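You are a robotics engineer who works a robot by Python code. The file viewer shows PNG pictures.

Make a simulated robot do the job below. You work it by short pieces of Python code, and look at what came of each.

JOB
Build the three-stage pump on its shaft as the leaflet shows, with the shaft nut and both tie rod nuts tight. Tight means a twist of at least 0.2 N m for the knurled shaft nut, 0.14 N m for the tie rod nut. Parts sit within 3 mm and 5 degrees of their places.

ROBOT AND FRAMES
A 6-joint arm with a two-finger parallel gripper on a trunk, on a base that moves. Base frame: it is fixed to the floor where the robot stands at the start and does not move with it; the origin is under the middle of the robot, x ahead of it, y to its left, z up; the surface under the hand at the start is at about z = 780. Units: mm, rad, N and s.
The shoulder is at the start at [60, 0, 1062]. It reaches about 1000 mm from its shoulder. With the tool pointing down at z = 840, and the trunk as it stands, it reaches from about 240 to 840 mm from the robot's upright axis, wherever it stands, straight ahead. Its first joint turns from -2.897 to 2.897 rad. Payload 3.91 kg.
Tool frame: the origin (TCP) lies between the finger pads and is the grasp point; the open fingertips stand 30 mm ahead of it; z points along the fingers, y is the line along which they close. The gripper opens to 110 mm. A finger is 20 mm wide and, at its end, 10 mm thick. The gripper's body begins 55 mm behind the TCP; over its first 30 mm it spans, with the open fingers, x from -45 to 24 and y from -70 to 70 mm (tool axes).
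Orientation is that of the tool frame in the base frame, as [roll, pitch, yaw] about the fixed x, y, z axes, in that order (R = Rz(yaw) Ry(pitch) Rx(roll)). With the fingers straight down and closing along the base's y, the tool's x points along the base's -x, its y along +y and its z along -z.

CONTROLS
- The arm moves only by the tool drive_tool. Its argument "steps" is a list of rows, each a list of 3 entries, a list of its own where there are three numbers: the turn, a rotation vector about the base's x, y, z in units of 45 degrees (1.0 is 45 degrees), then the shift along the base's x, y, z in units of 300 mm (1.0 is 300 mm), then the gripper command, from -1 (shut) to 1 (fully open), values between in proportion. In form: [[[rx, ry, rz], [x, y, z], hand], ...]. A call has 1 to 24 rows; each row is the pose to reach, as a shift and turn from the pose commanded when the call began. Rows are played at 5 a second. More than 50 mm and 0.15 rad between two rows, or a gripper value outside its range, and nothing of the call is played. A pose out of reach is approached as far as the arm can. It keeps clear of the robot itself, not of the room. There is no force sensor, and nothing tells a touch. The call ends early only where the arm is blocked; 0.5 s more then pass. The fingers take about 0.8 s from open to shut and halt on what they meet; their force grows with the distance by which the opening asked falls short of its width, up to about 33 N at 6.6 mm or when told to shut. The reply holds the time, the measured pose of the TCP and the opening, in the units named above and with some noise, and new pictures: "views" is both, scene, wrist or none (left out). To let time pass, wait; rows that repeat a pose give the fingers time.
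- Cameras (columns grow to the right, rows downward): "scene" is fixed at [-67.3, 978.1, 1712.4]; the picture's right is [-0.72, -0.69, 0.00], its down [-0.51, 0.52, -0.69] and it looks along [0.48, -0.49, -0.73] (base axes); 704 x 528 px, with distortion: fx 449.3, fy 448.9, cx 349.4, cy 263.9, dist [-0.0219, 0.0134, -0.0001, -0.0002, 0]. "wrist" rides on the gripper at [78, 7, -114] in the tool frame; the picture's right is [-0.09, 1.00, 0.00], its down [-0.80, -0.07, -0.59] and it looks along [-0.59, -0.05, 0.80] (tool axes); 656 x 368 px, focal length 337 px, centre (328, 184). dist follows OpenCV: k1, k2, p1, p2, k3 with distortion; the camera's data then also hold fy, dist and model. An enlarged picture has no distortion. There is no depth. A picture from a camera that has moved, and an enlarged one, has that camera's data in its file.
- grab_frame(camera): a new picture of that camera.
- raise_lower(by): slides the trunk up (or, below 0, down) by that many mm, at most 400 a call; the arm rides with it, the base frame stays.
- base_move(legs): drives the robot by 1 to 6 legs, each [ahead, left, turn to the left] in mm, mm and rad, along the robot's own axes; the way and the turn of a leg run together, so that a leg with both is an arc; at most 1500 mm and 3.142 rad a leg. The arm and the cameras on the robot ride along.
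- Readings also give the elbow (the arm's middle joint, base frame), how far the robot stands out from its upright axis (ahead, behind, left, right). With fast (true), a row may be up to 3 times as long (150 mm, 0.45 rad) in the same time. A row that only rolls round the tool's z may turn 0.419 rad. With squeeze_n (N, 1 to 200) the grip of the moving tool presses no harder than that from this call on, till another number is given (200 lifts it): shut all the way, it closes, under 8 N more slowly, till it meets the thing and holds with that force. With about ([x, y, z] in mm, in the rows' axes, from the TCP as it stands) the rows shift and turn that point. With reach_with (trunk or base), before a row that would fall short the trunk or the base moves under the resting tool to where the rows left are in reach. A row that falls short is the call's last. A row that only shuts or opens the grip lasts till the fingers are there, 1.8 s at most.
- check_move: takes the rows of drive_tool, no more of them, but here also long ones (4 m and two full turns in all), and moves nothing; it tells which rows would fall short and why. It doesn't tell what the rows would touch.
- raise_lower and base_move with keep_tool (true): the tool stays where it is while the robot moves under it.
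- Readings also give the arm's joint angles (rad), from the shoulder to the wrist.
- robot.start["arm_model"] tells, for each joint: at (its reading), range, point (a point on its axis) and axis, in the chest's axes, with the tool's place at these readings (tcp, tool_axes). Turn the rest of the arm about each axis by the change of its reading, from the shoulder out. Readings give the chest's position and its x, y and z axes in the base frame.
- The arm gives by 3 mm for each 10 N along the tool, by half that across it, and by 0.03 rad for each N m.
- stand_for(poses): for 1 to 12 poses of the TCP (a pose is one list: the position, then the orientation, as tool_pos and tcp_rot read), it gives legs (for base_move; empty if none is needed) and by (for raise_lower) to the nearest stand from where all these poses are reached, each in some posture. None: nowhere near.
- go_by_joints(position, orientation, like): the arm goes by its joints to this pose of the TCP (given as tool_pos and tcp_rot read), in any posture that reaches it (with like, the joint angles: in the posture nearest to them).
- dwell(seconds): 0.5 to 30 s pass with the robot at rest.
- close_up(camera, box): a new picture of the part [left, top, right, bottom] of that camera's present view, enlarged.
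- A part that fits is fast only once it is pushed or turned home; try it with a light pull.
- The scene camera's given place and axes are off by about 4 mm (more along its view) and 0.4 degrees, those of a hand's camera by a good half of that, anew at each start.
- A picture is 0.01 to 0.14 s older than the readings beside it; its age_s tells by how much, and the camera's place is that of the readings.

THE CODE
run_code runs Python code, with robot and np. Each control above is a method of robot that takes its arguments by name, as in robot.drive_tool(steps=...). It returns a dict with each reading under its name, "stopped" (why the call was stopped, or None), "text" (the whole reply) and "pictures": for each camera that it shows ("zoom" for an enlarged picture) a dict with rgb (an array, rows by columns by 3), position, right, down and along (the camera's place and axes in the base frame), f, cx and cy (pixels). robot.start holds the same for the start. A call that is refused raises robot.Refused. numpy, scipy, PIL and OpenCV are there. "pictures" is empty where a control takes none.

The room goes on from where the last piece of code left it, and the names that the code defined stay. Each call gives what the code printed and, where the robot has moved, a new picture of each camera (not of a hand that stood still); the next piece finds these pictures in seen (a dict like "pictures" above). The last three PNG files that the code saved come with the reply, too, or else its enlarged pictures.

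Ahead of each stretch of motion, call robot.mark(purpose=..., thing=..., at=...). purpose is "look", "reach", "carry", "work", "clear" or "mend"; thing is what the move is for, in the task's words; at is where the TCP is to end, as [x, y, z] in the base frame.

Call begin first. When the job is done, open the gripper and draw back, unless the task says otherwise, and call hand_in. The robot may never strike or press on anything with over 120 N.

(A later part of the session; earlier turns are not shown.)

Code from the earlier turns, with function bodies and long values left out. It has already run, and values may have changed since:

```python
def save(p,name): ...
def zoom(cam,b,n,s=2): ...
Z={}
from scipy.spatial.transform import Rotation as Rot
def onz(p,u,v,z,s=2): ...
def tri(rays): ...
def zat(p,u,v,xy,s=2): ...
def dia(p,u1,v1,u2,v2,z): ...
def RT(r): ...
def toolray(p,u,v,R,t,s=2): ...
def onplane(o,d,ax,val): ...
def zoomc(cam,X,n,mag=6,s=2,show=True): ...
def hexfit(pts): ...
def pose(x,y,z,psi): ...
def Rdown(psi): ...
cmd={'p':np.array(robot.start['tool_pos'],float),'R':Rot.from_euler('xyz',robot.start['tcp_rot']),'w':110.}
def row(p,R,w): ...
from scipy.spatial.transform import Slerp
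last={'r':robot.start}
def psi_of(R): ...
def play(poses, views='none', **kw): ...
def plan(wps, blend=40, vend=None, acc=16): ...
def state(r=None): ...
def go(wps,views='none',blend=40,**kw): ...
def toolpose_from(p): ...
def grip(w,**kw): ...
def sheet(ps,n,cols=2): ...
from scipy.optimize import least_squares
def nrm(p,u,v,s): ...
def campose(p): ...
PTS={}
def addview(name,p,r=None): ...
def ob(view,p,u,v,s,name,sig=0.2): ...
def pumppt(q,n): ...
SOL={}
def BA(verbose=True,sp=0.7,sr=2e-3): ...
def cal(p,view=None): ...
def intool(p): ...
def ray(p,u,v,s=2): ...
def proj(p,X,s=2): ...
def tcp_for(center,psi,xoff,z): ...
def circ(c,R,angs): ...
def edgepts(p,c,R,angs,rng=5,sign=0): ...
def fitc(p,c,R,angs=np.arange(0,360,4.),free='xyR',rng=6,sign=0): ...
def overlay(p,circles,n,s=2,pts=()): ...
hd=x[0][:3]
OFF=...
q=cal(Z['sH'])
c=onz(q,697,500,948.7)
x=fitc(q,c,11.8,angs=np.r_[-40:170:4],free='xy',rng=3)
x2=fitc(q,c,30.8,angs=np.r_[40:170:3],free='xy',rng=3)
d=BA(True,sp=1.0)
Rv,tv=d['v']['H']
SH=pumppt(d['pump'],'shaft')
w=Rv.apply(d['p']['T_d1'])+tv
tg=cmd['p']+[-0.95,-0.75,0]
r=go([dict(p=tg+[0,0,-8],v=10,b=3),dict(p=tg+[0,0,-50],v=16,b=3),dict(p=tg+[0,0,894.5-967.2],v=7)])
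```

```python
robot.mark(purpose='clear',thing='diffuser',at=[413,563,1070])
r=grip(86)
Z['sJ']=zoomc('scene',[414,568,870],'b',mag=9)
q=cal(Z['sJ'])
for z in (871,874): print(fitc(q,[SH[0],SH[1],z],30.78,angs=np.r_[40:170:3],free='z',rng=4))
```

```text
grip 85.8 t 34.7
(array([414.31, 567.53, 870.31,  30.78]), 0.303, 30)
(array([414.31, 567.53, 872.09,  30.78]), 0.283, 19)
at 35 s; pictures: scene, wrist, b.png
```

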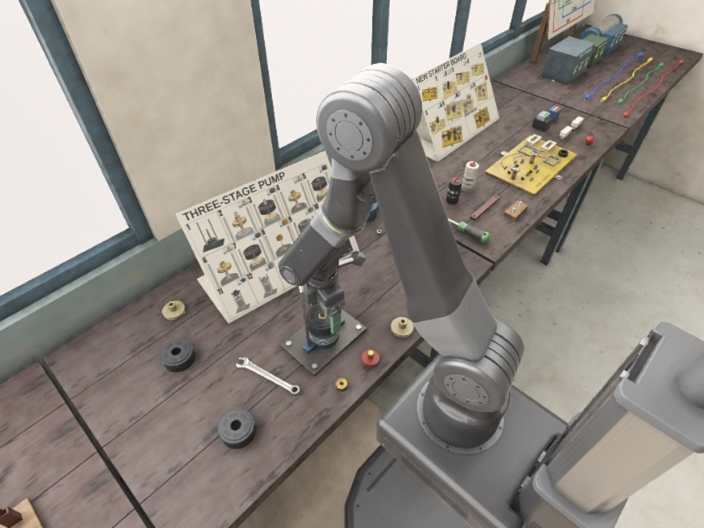

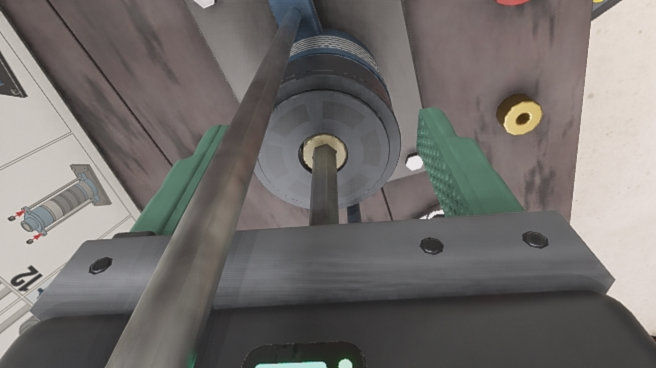

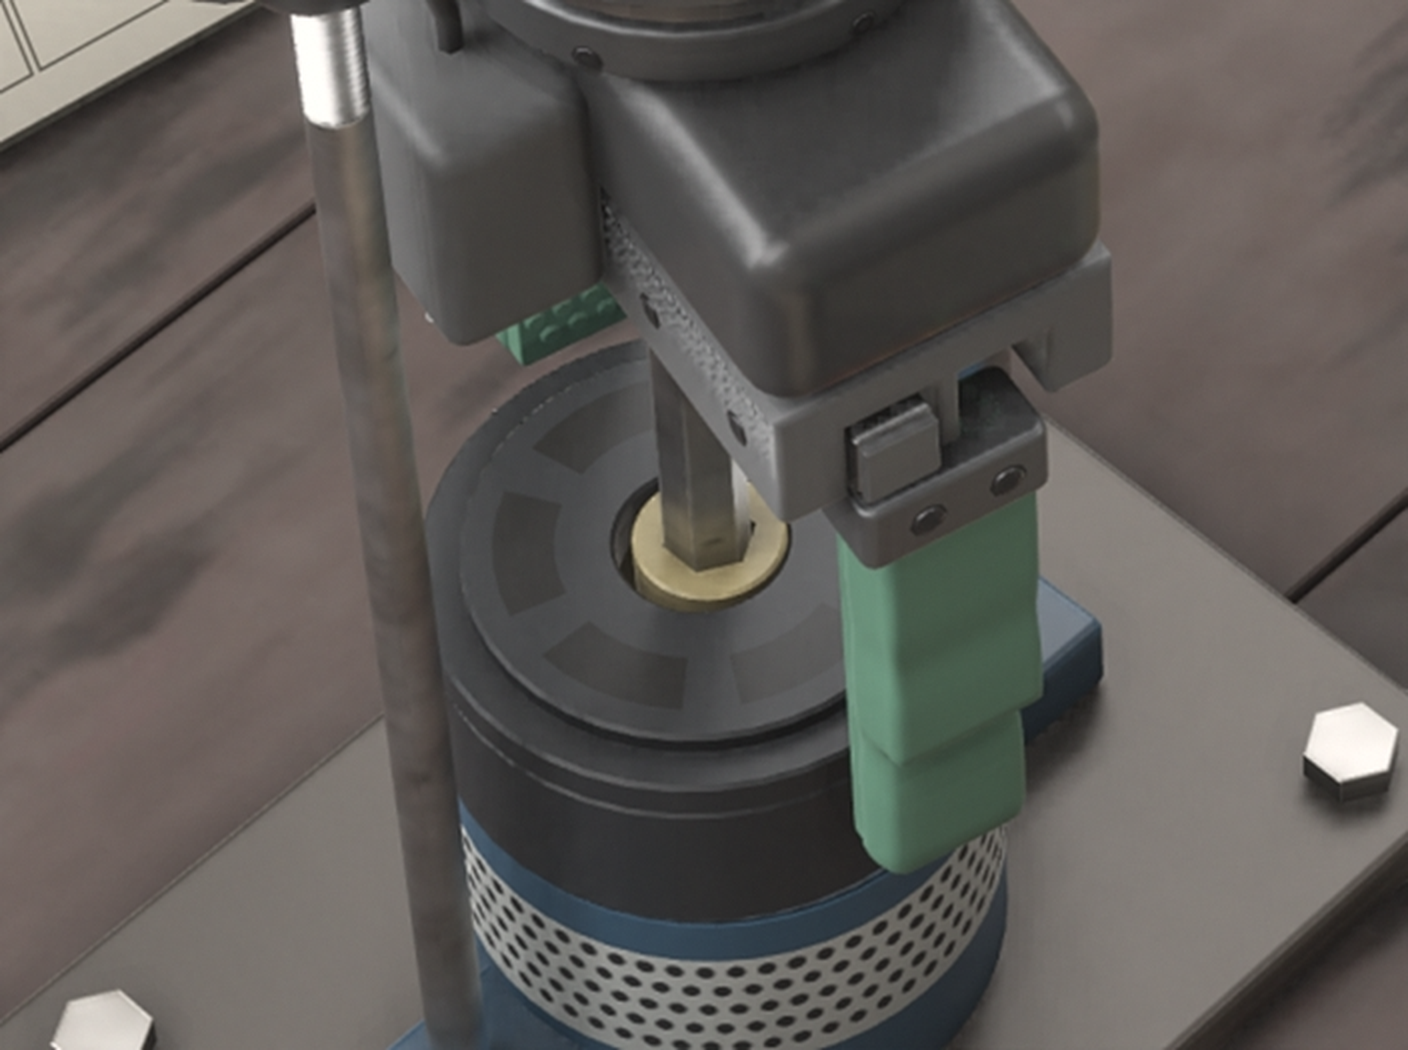

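```python
def cylpts(c,R,z0,z1,dz=3,n=16):
    zs=np.r_[np.arange(z0,z1,dz),z1]; return np.concatenate([circ([c[0],c[1],z],R,np.arange(0,360,360/n)) for z in zs]+[np.array([[c[0],c[1],z1]])])
RL=pumppt(SOL['pump'],'rodL'); RR_=pumppt(SOL['pump'],'rodR')
lf=np.array([(1-a)*((1-b)*np.array([558,287,780])+b*np.array([705,265,1048]))+a*((1-b)*np.array([621,705,780])+b*np.array([765,683,1048])) for a in np.linspace(0,1,43) for b in np.linspace(0,1,31)])
lf=np.concatenate([lf,np.array([(1-a)*((1-b)*np.array([558,287,782])+b*np.array([747,262,782]))+a*((1-b)*np.array([621,705,782])+b*np.array([810,680,782])) for a in np.linspace(0,1,43) for b in np.linspace(0,1,20)])])
OBST={'rodL':cylpts(RL,4,800,RL[2]),'rodR':cylpts(RR_,4,800,RR_[2]),'shaft':cylpts(SH,5.8,840,SH[2]),'stack':cylpts(SH,37.3,790,868,n=48),'leaflet':lf}
def boxd(P,lo,hi): return np.linalg.norm(np.maximum(np.maximum(np.array(lo)-P,P-np.array(hi)),0),axis=1)
def cyld(P,c,R,z0,z1): return np.hypot(np.maximum(np.hypot(P[:,0]-c[0],P[:,1]-c[1])-R,0),np.maximum(np.maximum(z0-P[:,2],P[:,2]-z1),0))
def clear(ps,held=None,wmin=0,skip=()):
    full=[(cmd['p'],cmd['R'],cmd['w'])]+list(ps); res={}
    for a,b in zip(full[:-1],full[1:]):
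        sl=Slerp([0,1],Rot.concatenate([a[1],b[1]]))
        for t in (.25,.5,.75,1):
            p=a[0]*(1-t)+b[0]*t+OFF; R=sl(t); h=max(a[2]*(1-t)+b[2]*t,wmin)/2
            for n,X in OBST.items():
                if n in skip: continue
                P=R.inv().apply(X-p); Q=P.copy(); Q[:,1]=np.abs(Q[:,1])
                D={'finger':np.minimum(boxd(Q,[-10,h,5],[10,h+10,30]),boxd(Q,[-12,h,-58],[12,h+17,5])),'body':np.minimum(boxd(P,[-25,-60,-110],[25,60,-55]),boxd(P,[-45,-17,-105],[0,17,-55])),
                   'flange':cyld(P,[0,0],39,-240,-105),'cam':np.minimum(boxd(P,[64,-8,-148],[100,22,-108]),boxd(P,[30,-2,-137],[70,11,-123]))}
                if held is not None: D['held']=cyld(P,*held)
                for k,v in D.items():
                    m=v.min()
                    if m<res.get((n,k),(1e9,))[0]: res[(n,k)]=(round(float(m),1),p.round().tolist())
    print({k:v for k,v in res.items() if v[0]<25})
def reach(ps):
    for i in range(0,len(ps),24): print(robot.check_move(steps=[row(*q) for q in ps[i:i+24]])['text'])
h=hexfit([onz(cal(Z['i1']),u,v,808) for u,v in [(713,433),(765,459),(766,508),(714,530),(662,503),(661,453)]]); print(h)
OFF=np.array([0.2,1.2,0.8])
psi_pick=78+h[2]-0.7
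g=tcp_for(h[0],psi_pick,-5,808-11.5+30)-OFF; p0=cmd['p'].copy()
wps=[dict(p=p0+[0,0,30],v=25,b=1),dict(p=p0+[0,0,135],w=50,v=36,b=35),dict(p=[335,555,1030],psi=80,w=40,b=45),dict(p=g+[0,0,85],psi=psi_pick,w=36,b=45),dict(p=g,v=22)]
ps=plan(wps); clear(ps); reach(ps)
```

```text
(array([295.01, 412.3 ]), np.float64(6.2), np.float64(9.9), np.float64(0.1))
{('rodL', 'body'): (4.8, [413.0, 562.0, 967.0]), ('rodL', 'flange'): (12.1, [413.0, 562.0, 898.0]), ('rodR', 'finger'): (17.2, [381.0, 559.0, 1028.0]), ('rodR', 'body'): (14.3, [413.0, 562.0, 967.0]), ('rodR', 'flange'): (2.0, [413.0, 562.0, 914.0]), ('rodR', 'cam'): (6.5, [413.0, 562.0, 898.0]), ('shaft', 'body'): (6.4, [413.0, 562.0, 898.0]), ('stack', 'finger'): (5.6, [413.0, 562.0, 898.0])}
every row is in reach
at 35 s; pictures: scene, wrist
```

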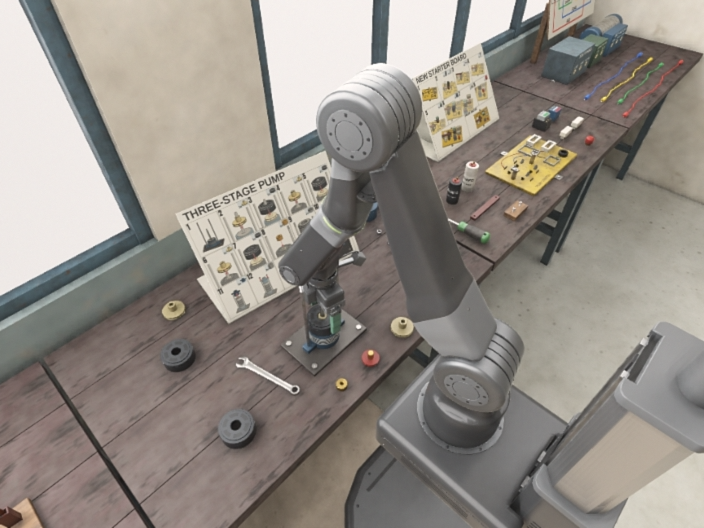

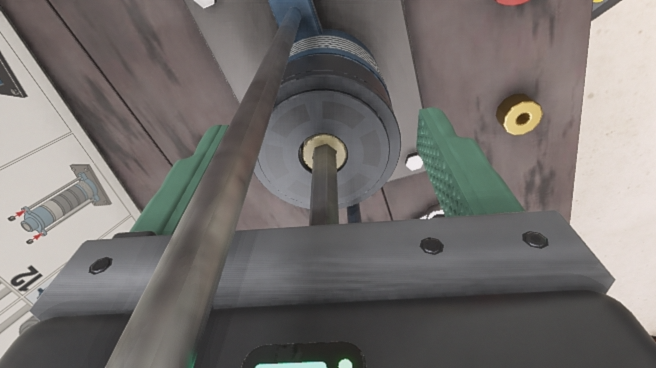

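```python
robot.mark(purpose='reach',thing='impeller',at=(g+OFF).round().tolist())
r=play(ps); state(r)
Z['i1w']=zoom('wrist',[200,55,460,200],'a'); Z['sK']=zoomc('scene',[414,568,870],'b',mag=9)
```

```text
t 38.2 pos [292.1, 407.0, 827.0] err [-2.47  0.9   1.3 ] psi 86.95 roterr(mrad) [-0.87  2.64 -4.34] w 36.6 J [0.295, 0.805, 0.0, 2.208, -0.023, 0.133, -1.789] base [-11.2, 547.5, 0.009] chest [-9.4, 549.1, 1061.5]
a {'position': [282.0, 329.2, 943.0], 'right': [-0.9904, 0.1385, 0.004], 'down': [0.114, 0.7972, 0.5928], 'along': [0.0789, 0.5876, -0.8053], 'f': 849.2, 'cx': 323.0, 'cy': 326.6, 'age_s': 0.032} (368, 656, 3)
at 38 s; pictures: scene, wrist, a.png, b.png
```

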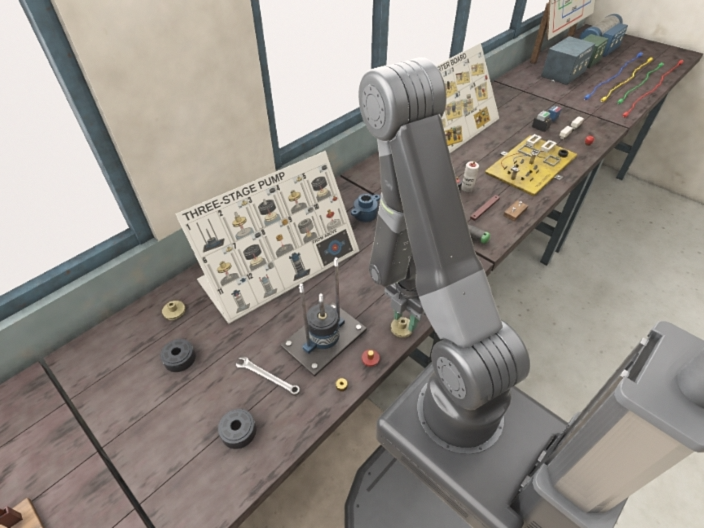

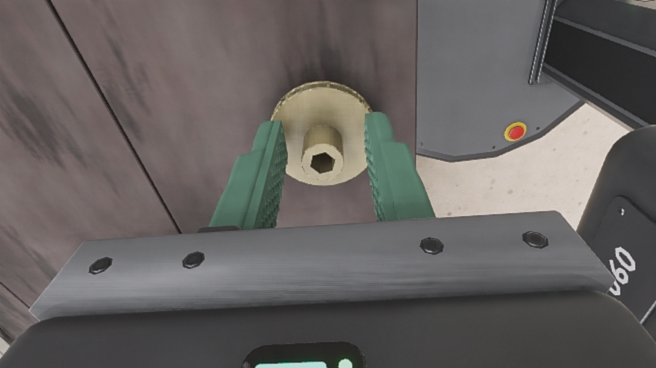

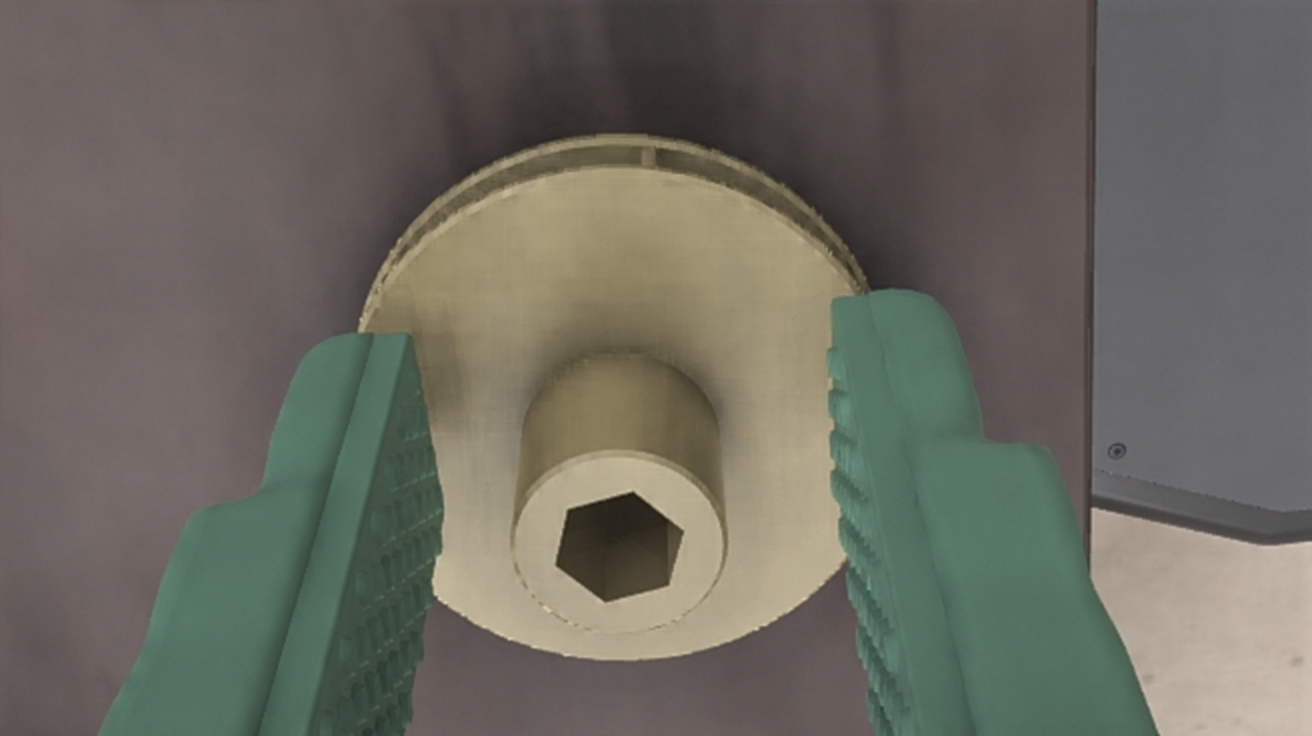

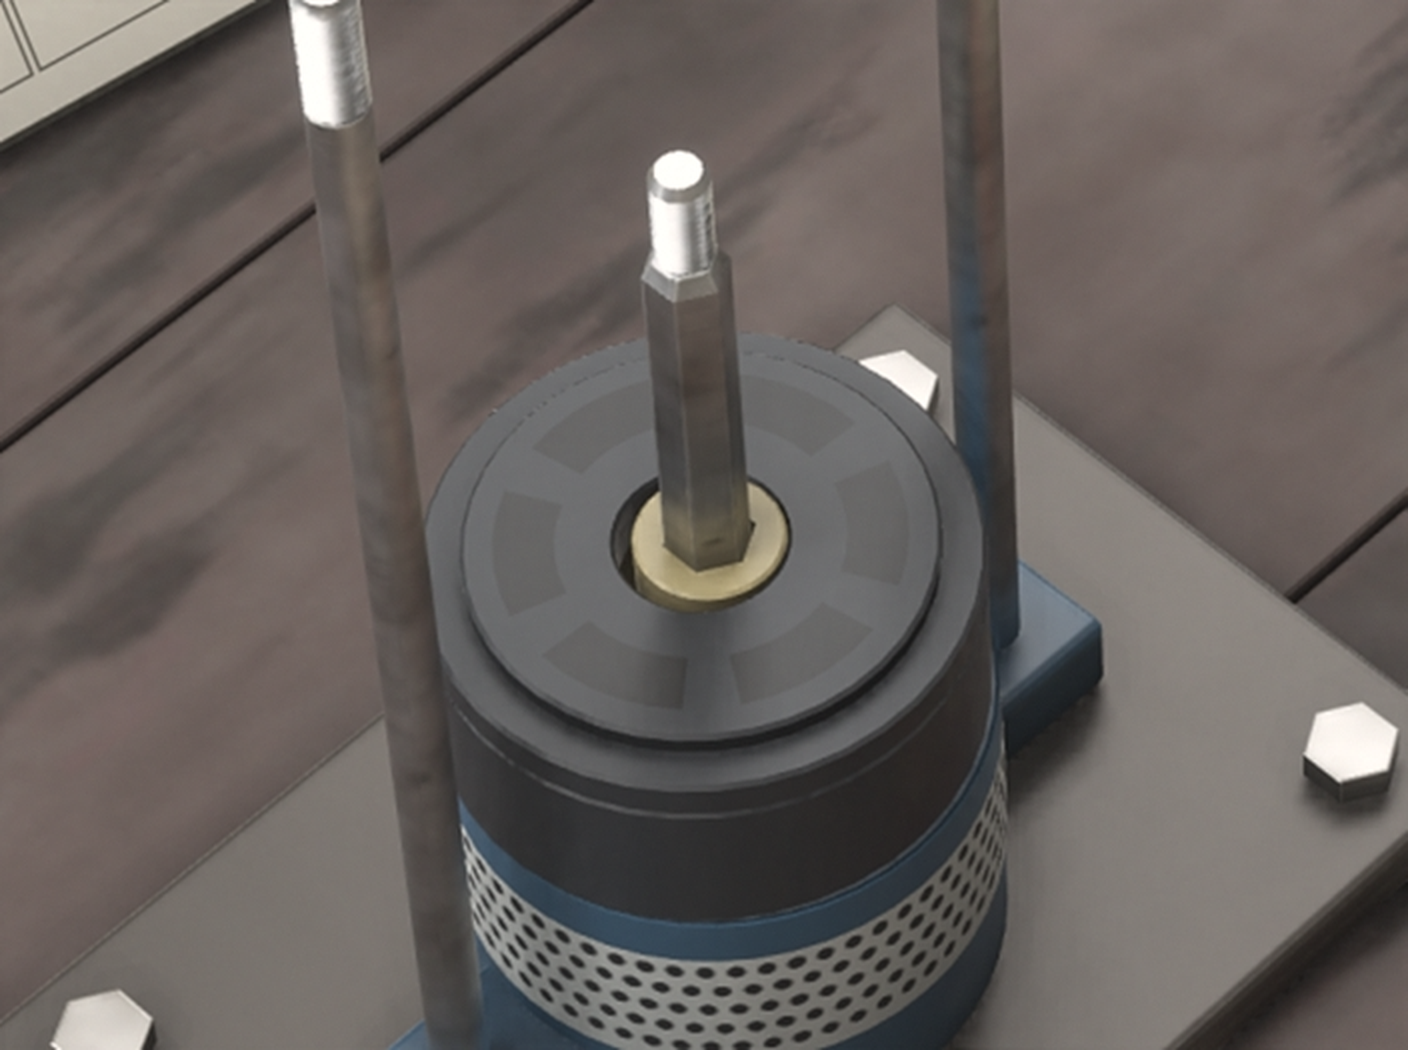

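```python
def fit_tilt(p,c,rings,rng=5):
    # rings: (dz,R,angs,sign); centre xy (z fixed) and two tilts, radii free
    E=[]
    for dz,R,angs,sg in rings:
        x=fitc(p,np.array(c)+[0,0,dz],R,angs=angs,free='xy',rng=rng,sign=sg)[0]
        e=edgepts(p,x[:3],x[3],angs,3,sg); E.append(np.array([ray(p,u,v,1)[1] for u,v in e]))
    o=np.array(p['position'])
    def f(y):
        n=Rot.from_rotvec([y[2],y[3],0]).apply([0,0,1]); out=[]
        for k,(dz,R,_,_) in enumerate(rings):
            cc=np.array([y[0],y[1],c[2]])+n*dz; X=o+E[k]*(((cc-o)@n)/(E[k]@n))[:,None]; out+=list(np.linalg.norm(X-cc,axis=1)-y[4+k])
        return np.array(out)
    s=least_squares(f,[c[0],c[1],0,0]+[r[1] for r in rings],loss='cauchy',f_scale=.08)
    return s.x[:2],'tilt deg',np.degrees(s.x[2:4]),s.x[4:],round(float(np.median(np.abs(s.fun))),3),len(s.fun)
q=cal(Z['sK']); c=onz(q,701,540,871); print(c)
A=np.arange(0,360,2.)
print('stack',fit_tilt(q,c,[(0,18.6,A,-1),(0,26.6,A,1)],rng=3))
print('stack edge',fit_tilt(q,c,[(0,30.6,np.r_[30:260:2.],-1)],rng=3))
q2=cal(Z['g1s']); c2=onz(q2,721,539,811)
print('table',fit_tilt(q2,c2,[(0,18.6,A,-1),(0,26.6,A,1)],rng=3))
print('table edge',fit_tilt(q2,c2,[(0,30.6,np.r_[30:190:2.],-1)],rng=3))
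overlay(q,[[*c,11.7],[*c,30.7],[*c,18.6],[*c,26.6],[*(c-[0,0,3.5]),37],[*(c-[0,0,32.7]),37],[SH[0],SH[1],838,37]],'a')
q=intool(Z['i1w']); hv3=[(633,491),(684,531),(670,585),(606,602),(555,565),(568,509)]
for z in (17,18,19): print(z,hexfit([onz(q,u,v,z) for u,v in hv3]))
```

```text
[415.12 568.1  871.  ]
stack (array([415.48, 567.87]), 'tilt deg', array([-0.06, -0.05]), array([18.98, 26.97]), 0.033, 253)
stack edge (array([415.24, 568.09]), 'tilt deg', array([0.11, 0.21]), array([30.65]), 0.024, 82)
table (array([391.47, 265.29]), 'tilt deg', array([-0.03,  0.1 ]), array([18.98, 26.98]), 0.033, 230)
table edge (array([392.  , 264.75]), 'tilt deg', array([-0.41, -2.04]), array([30.77]), 0.034, 38)
17 (array([-6.67, -1.49]), np.float64(6.14), np.float64(17.2), np.float64(0.09))
18 (array([-7.31, -1.57]), np.float64(6.18), np.float64(17.2), np.float64(0.09))
19 (array([-7.96, -1.65]), np.float64(6.23), np.float64(17.2), np.float64(0.09))
at 38 s; pictures: a.png
```

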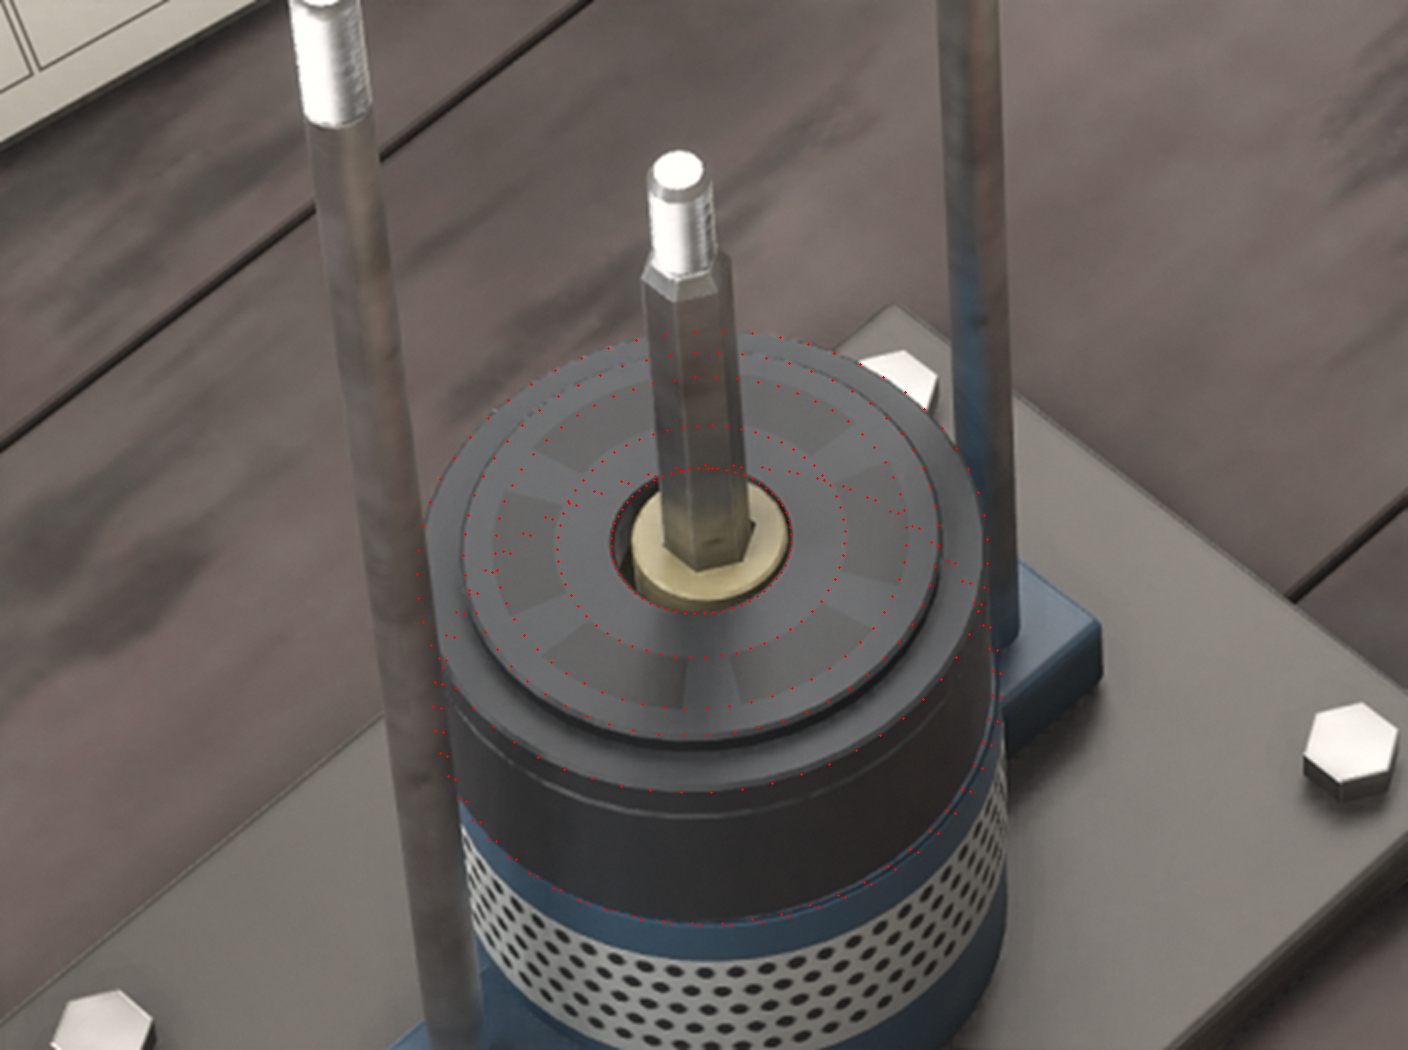

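```python
p1=cmd['p']+cmd['R'].apply([-2.8,-1.6,0])
r=play([(p1,cmd['R'],30),(p1,cmd['R'],24),(p1,cmd['R'],0)]); state(r)
Z['i1w2']=zoom('wrist',[245,68,405,190],'a')
```

```text
t 39.2 pos [293.4, 410.1, 828.0] err [-2.9   1.28  2.3 ] psi 87.07 roterr(mrad) [-1.57  8.68 -2.34] w 18.8 J [0.281, 0.803, 0.0, 2.206, -0.024, 0.138, -1.775] base [-11.2, 547.5, 0.009] chest [-9.4, 549.2, 1061.5]
a {'position': [284.3, 333.2, 940.8], 'right': [-0.9902, 0.1398, 0.0058], 'down': [0.1159, 0.7971, 0.5927], 'along': [0.0782, 0.5875, -0.8054], 'f': 1015.3, 'cx': 337.0, 'cy': 349.9, 'age_s': 0.052} (368, 656, 3)
at 39 s; pictures: scene, wrist, a.png
```

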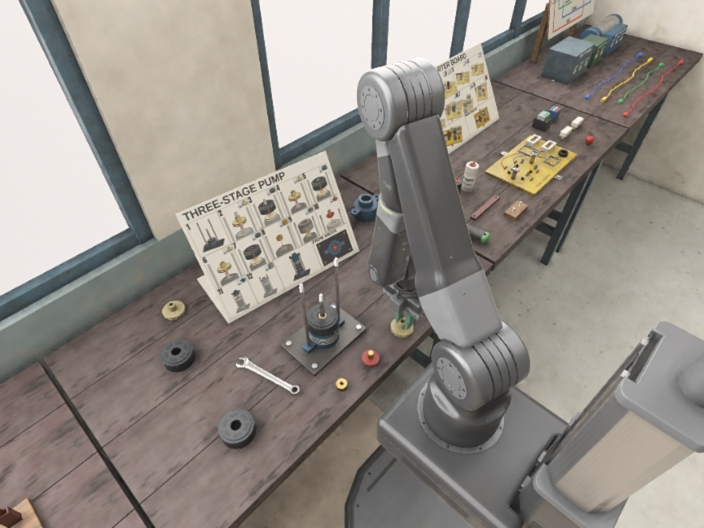

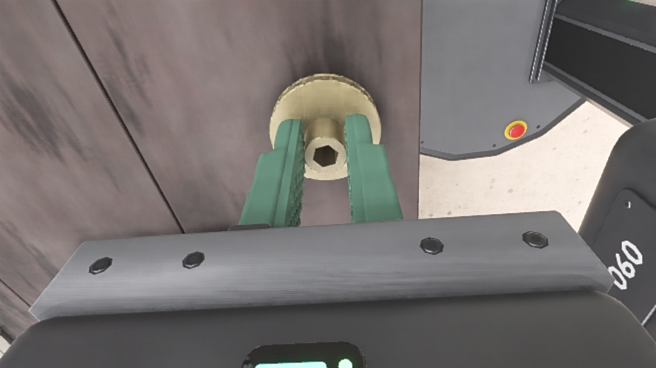

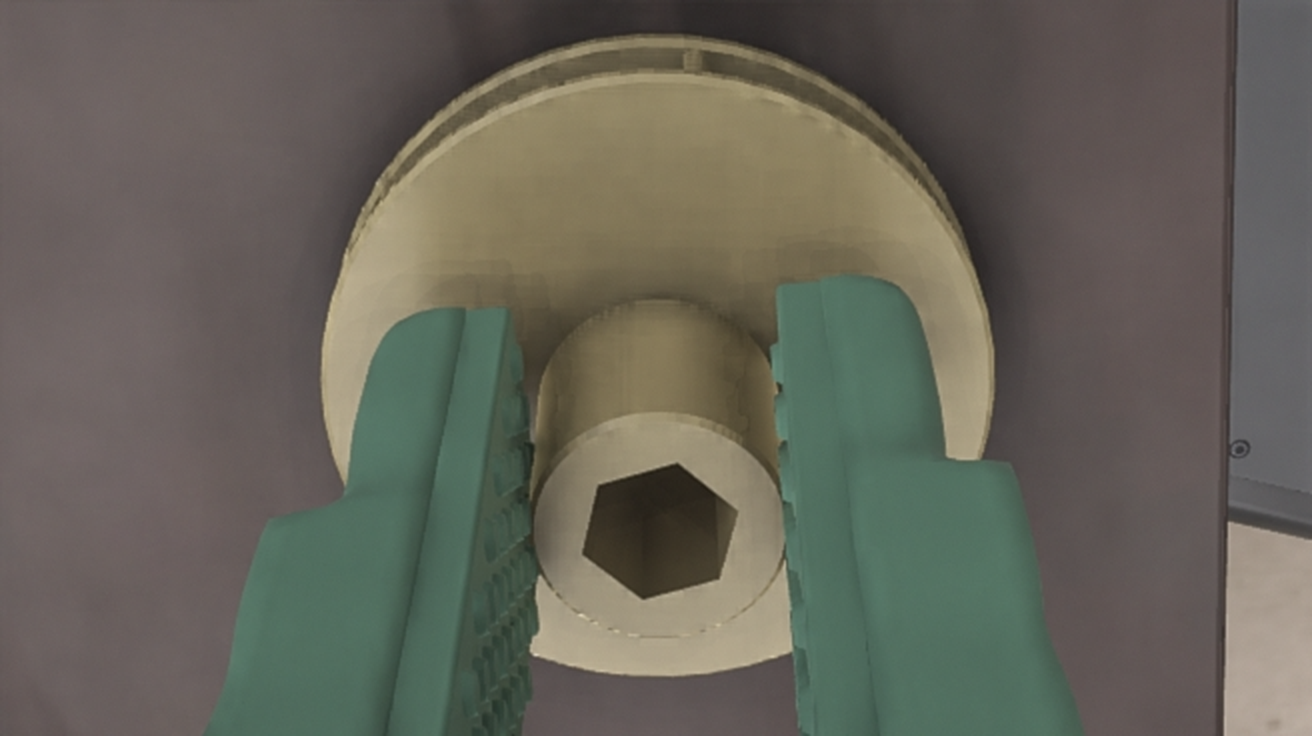

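```python
q=intool(Z['i1w2']); hv4=[(677,463),(738,512),(720,579),(644,599),(582,554),(598,486)]
h=hexfit([onz(q,u,v,18.1) for u,v in hv4]); print(h); hub=np.array([*h[0],18.1])
psi=(0.7-180+h[2]-60)%60+60; print(psi)
OFF=np.array([0.0,1.2,0.8])
t=np.array([SH[0],SH[1],1001])-Rdown(psi).apply([hub[0],hub[1],0])-OFF; p0=cmd['p'].copy()
wps=[dict(p=p0+[0,0,70],v=35,b=35),dict(p=[325,t[1],1035],psi=psi,b=45),dict(p=[t[0],t[1],1035],v=36,b=25),dict(p=t,v=20)]
ps=plan(wps); clear(ps,held=(hub,28.2,18,48),wmin=18)
robot.mark(purpose='carry',thing='impeller',at=[round(t[0]),round(t[1]),920])
r=play(ps); state(r)
Z['pL']=zoom('wrist',[215,0,465,190],'a'); Z['sL']=zoomc('scene',[414,568,960],'b',mag=9)
```

```text
(array([-3.84,  0.1 ]), np.float64(6.16), np.float64(17.1), np.float64(0.06))
77.79999999999998
{('rodL', 'held'): (17.8, [413.0, 564.0, 1017.0]), ('rodR', 'held'): (17.8, [413.0, 564.0, 1017.0]), ('shaft', 'finger'): (24.5, [414.0, 564.0, 1001.0]), ('shaft', 'held'): (6.3, [414.0, 564.0, 1001.0])}
t 42.0 pos [413.9, 562.6, 1001.9] err [0.3  0.04 1.7 ] psi 77.61 roterr(mrad) [-6.97  0.91 -3.27] w 18.8 J [-0.223, 0.386, 0.0, 1.888, -0.005, 0.867, -1.127] base [-11.2, 547.5, 0.009] chest [-10.6, 547.6, 1062.5]
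a {'position': [389.9, 488.8, 1117.9], 'right': [-0.9547, 0.2976, -0.0031], 'down': [0.2388, 0.7718, 0.5894], 'along': [0.1778, 0.5619, -0.8079], 'f': 651.9, 'cx': 304.8, 'cy': 356.4, 'age_s': 0.028} (368, 656, 3)
at 42 s; pictures: scene, wrist, a.png, b.png
```

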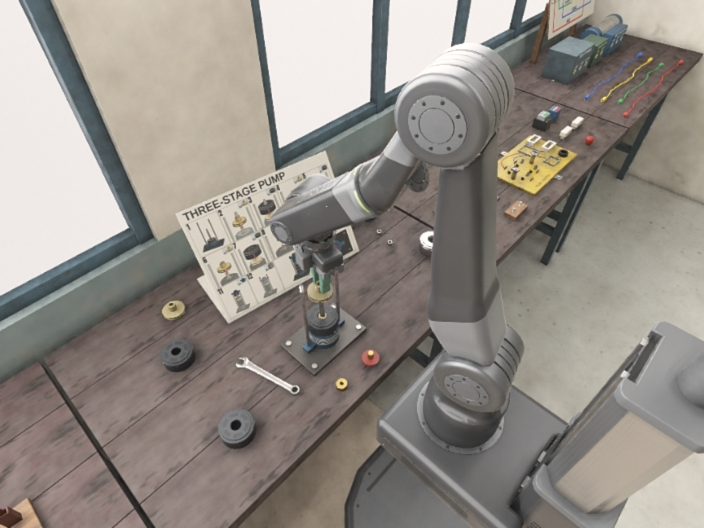

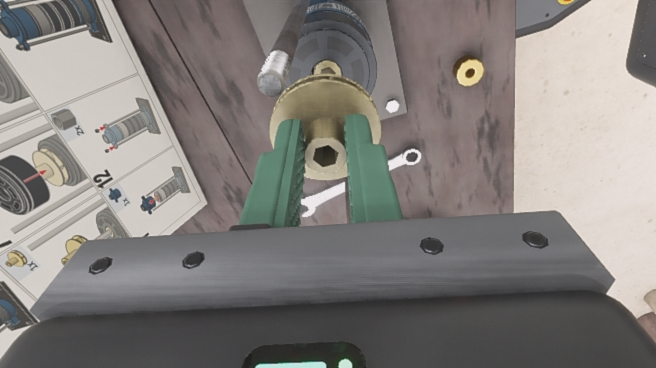

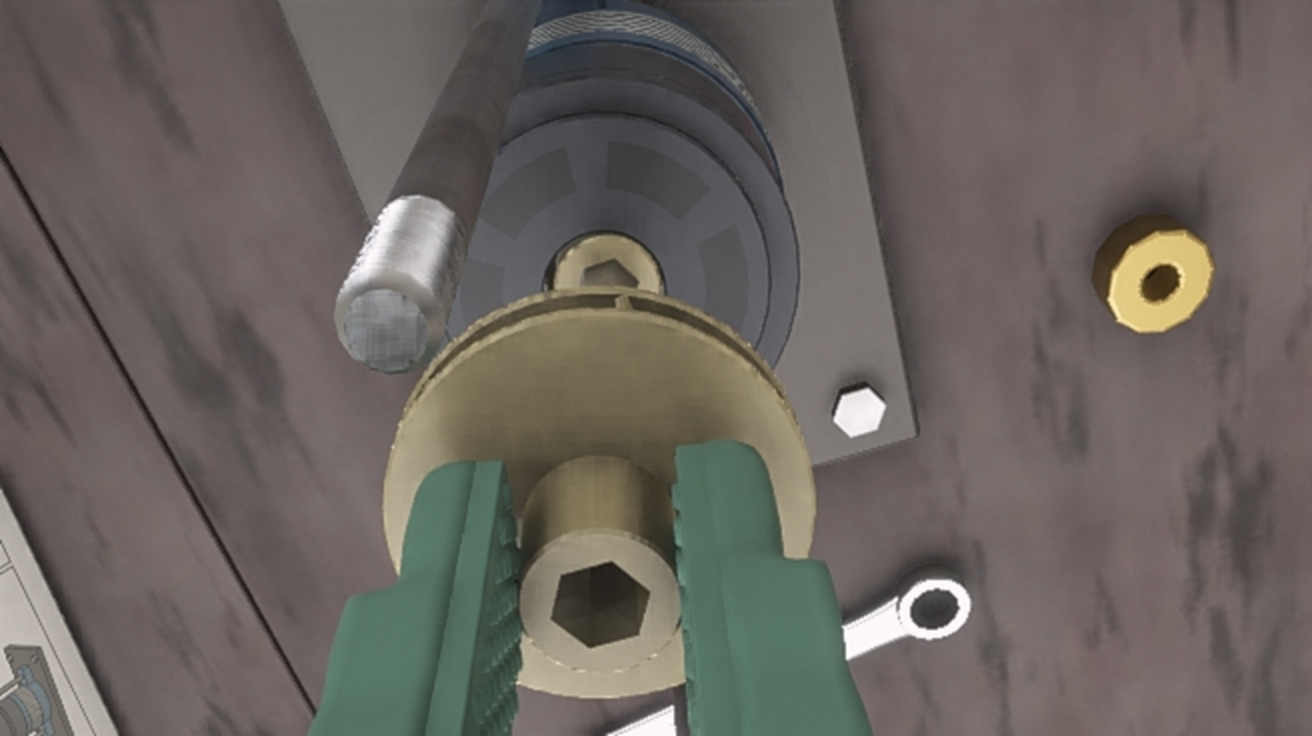

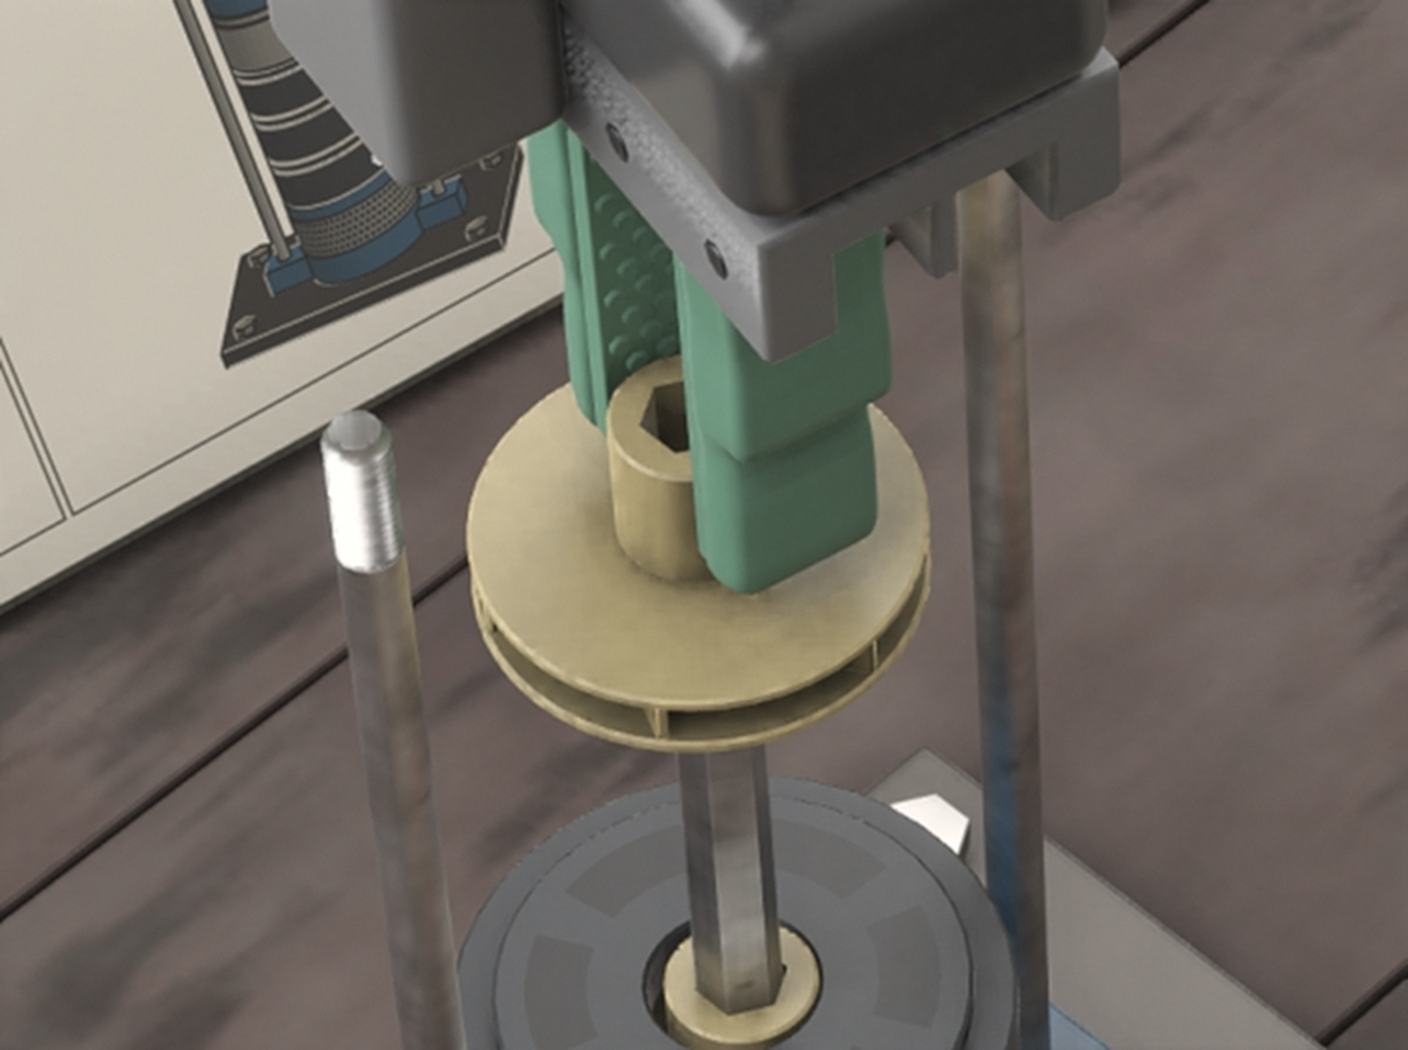

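```python
addview('L',Z['pL']); PTS['T_hub2']=hub.copy()
ob('L',Z['pL'],385,329,2,'P_rodR',.15);ob('L',Z['pL'],859,411,2,'P_B4',.3);ob('L',Z['pL'],1161,283,2,'snut',.5)
ob('L',Z['i1w2'],*np.mean(hv4,0),2,'T_hub2',.1)
print(proj(intool(Z['pL']),hub))
q=cal(Z['sL']); x=fitc(q,[SH[0],SH[1],983.6],9.6,angs=np.r_[10:160:4],free='xy',rng=4); print(x)
x2=fitc(q,[SH[0],SH[1],963],28,angs=np.r_[20:100:3,200:250:3],free='xy',rng=5); print(x2)
hx=hexfit([onz(q,u,v,983.6) for u,v in [(655,388),(640,428),(678,452)]]); print(hx)
ob('L',Z['sL'],*proj(q,[*x2[0][:2],983.6])[0],2,'T_hub2',.25)
d=BA(False,sp=1.0); Rv,tv=d['v']['L']; SH=pumppt(d['pump'],'shaft'); w=Rv.apply(d['p']['T_hub2']+[0,0,29])+tv; print(d['p']['T_hub2'],tv,w,SH,'dx',SH-w,(Rv*cmd['R'].inv()).as_rotvec()*1000,'OFF',tv-cmd['p'])
for n in('rodL','rodR'): print(n,Rv.inv().apply(pumppt(d['pump'],n)-tv))
overlay(q,[x[0],x2[0]],'a')
```

```text
[[600.33 605.52]]
(array([414.03, 567.85, 983.6 ,   9.6 ]), 0.148, 20)
(array([415.17, 567.75, 963.  ,  28.  ]), 0.106, 42)
(array([415.  , 567.49]), np.float64(6.17), np.float64(2.1), np.float64(0.23))
[-4.87 -0.04 19.84] [ 413.64  562.97 1003.64] [414.81 567.48 954.78] [414.38 567.34 946.68] dx [-0.43 -0.14 -8.1 ] [-5.01 -1.78 -2.8 ] OFF [0.04 0.41 3.44]
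rodL [-53.13  11.1  -20.4 ]
rodR [ 44.48 -10.79 -19.9 ]
at 42 s; pictures: a.png
```

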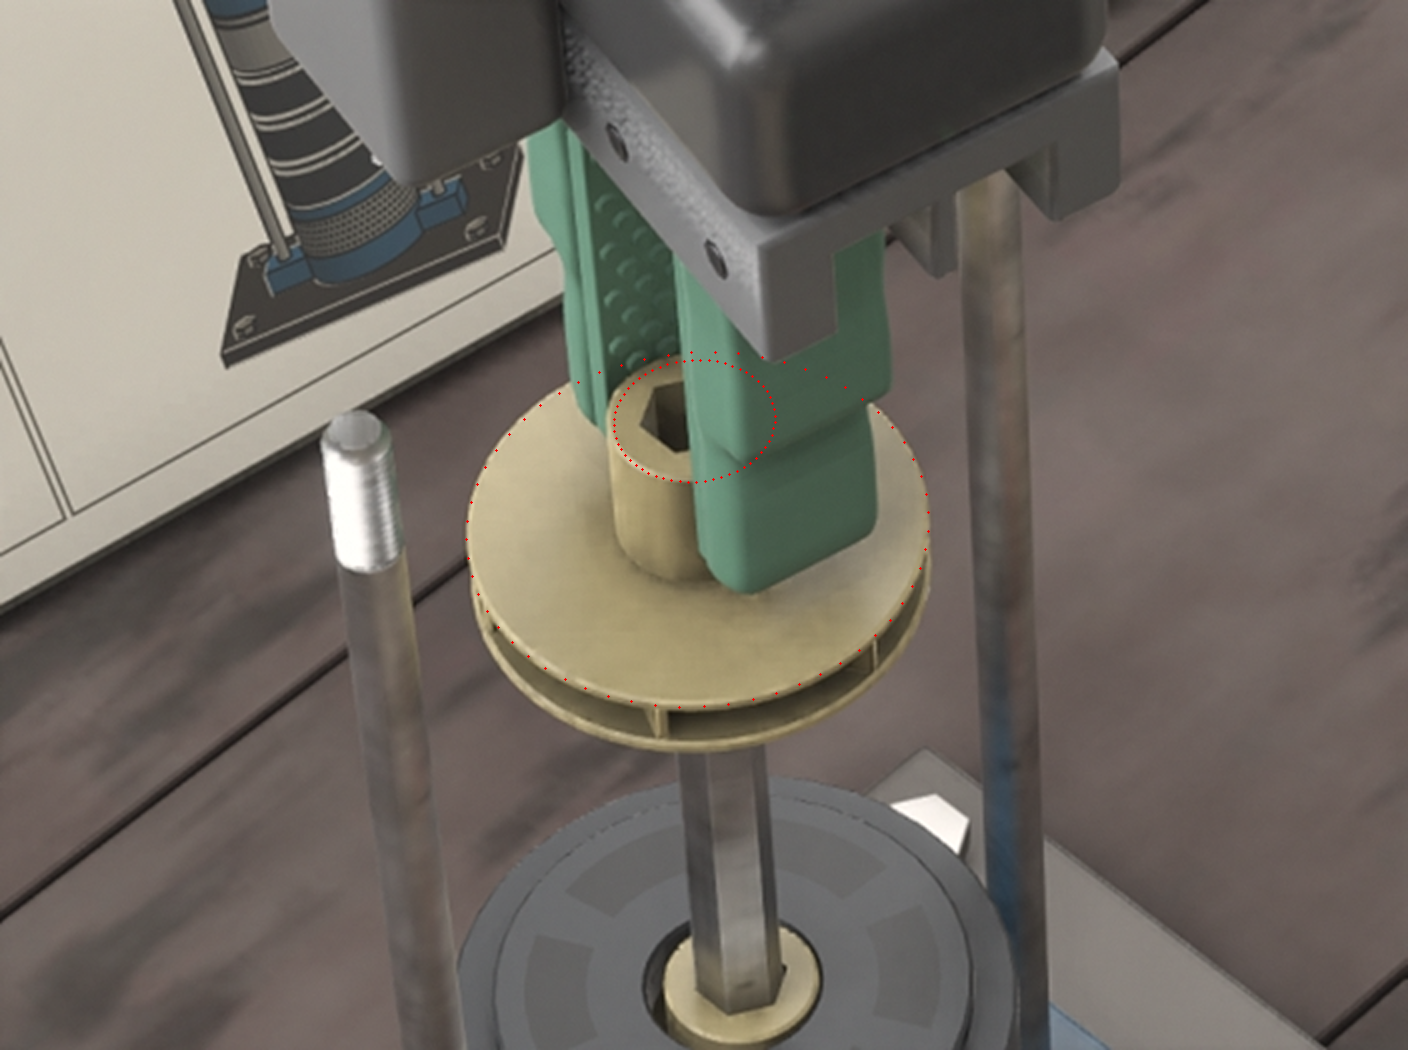

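```python
def hexdark(p,X,R=6.2):
    # centroid shift of hub face in tool frame through outer circle of the disc
    return fitc(intool(p),np.array(X)+[0,0,29],28,angs=np.r_[-40:60:2.],free='x',rng=8)[0][:3]
ref=hexdark(Z['pL'],hub)
tg=cmd['p']+[-0.4,-0.05,0]; z0=last['r']['tool_pos'][2]
r=go([dict(p=tg+[0,0,-5],v=6,b=2),dict(p=tg+[0,0,-41],v=9)])
Z['pM']=zoom('wrist',[215,0,465,190],'a'); now=hexdark(Z['pM'],hub); print(ref,now)
if r['tool_pos'][2]-cmd['p'][2]<4.5 and abs(now[0]-ref[0])<0.5:
    r=go([dict(p=tg+[0,0,-81.8],v=12)])
    Z['pN']=zoom('wrist',[215,0,465,190],'b'); print(hexdark(Z['pN'],hub))
Z['sN']=zoomc('scene',[414,568,890],'c',mag=9)
```

```text
5 rows
t 43.4 pos [412.3, 564.5, 962.4] err [-0.9   1.99  3.2 ] psi 77.61 roterr(mrad) [-6.2  -0.28 -3.27] w 18.8 J [-0.225, 0.473, 0.0, 1.934, -0.007, 0.735, -1.126] base [-11.2, 547.5, 0.009] chest [-10.2, 547.7, 1062.5]
a {'position': [390.1, 489.5, 1076.6], 'right': [-0.9541, 0.2993, -0.0012], 'down': [0.2409, 0.7704, 0.5903], 'along': [0.1777, 0.5629, -0.8072], 'f': 651.9, 'cx': 304.8, 'cy': 356.4, 'age_s': 0.049} (368, 656, 3)
[-4.79  0.1  47.1 ] [-3.81  0.1  47.1 ]
at 43 s; pictures: scene, wrist, a.png, c.png
```

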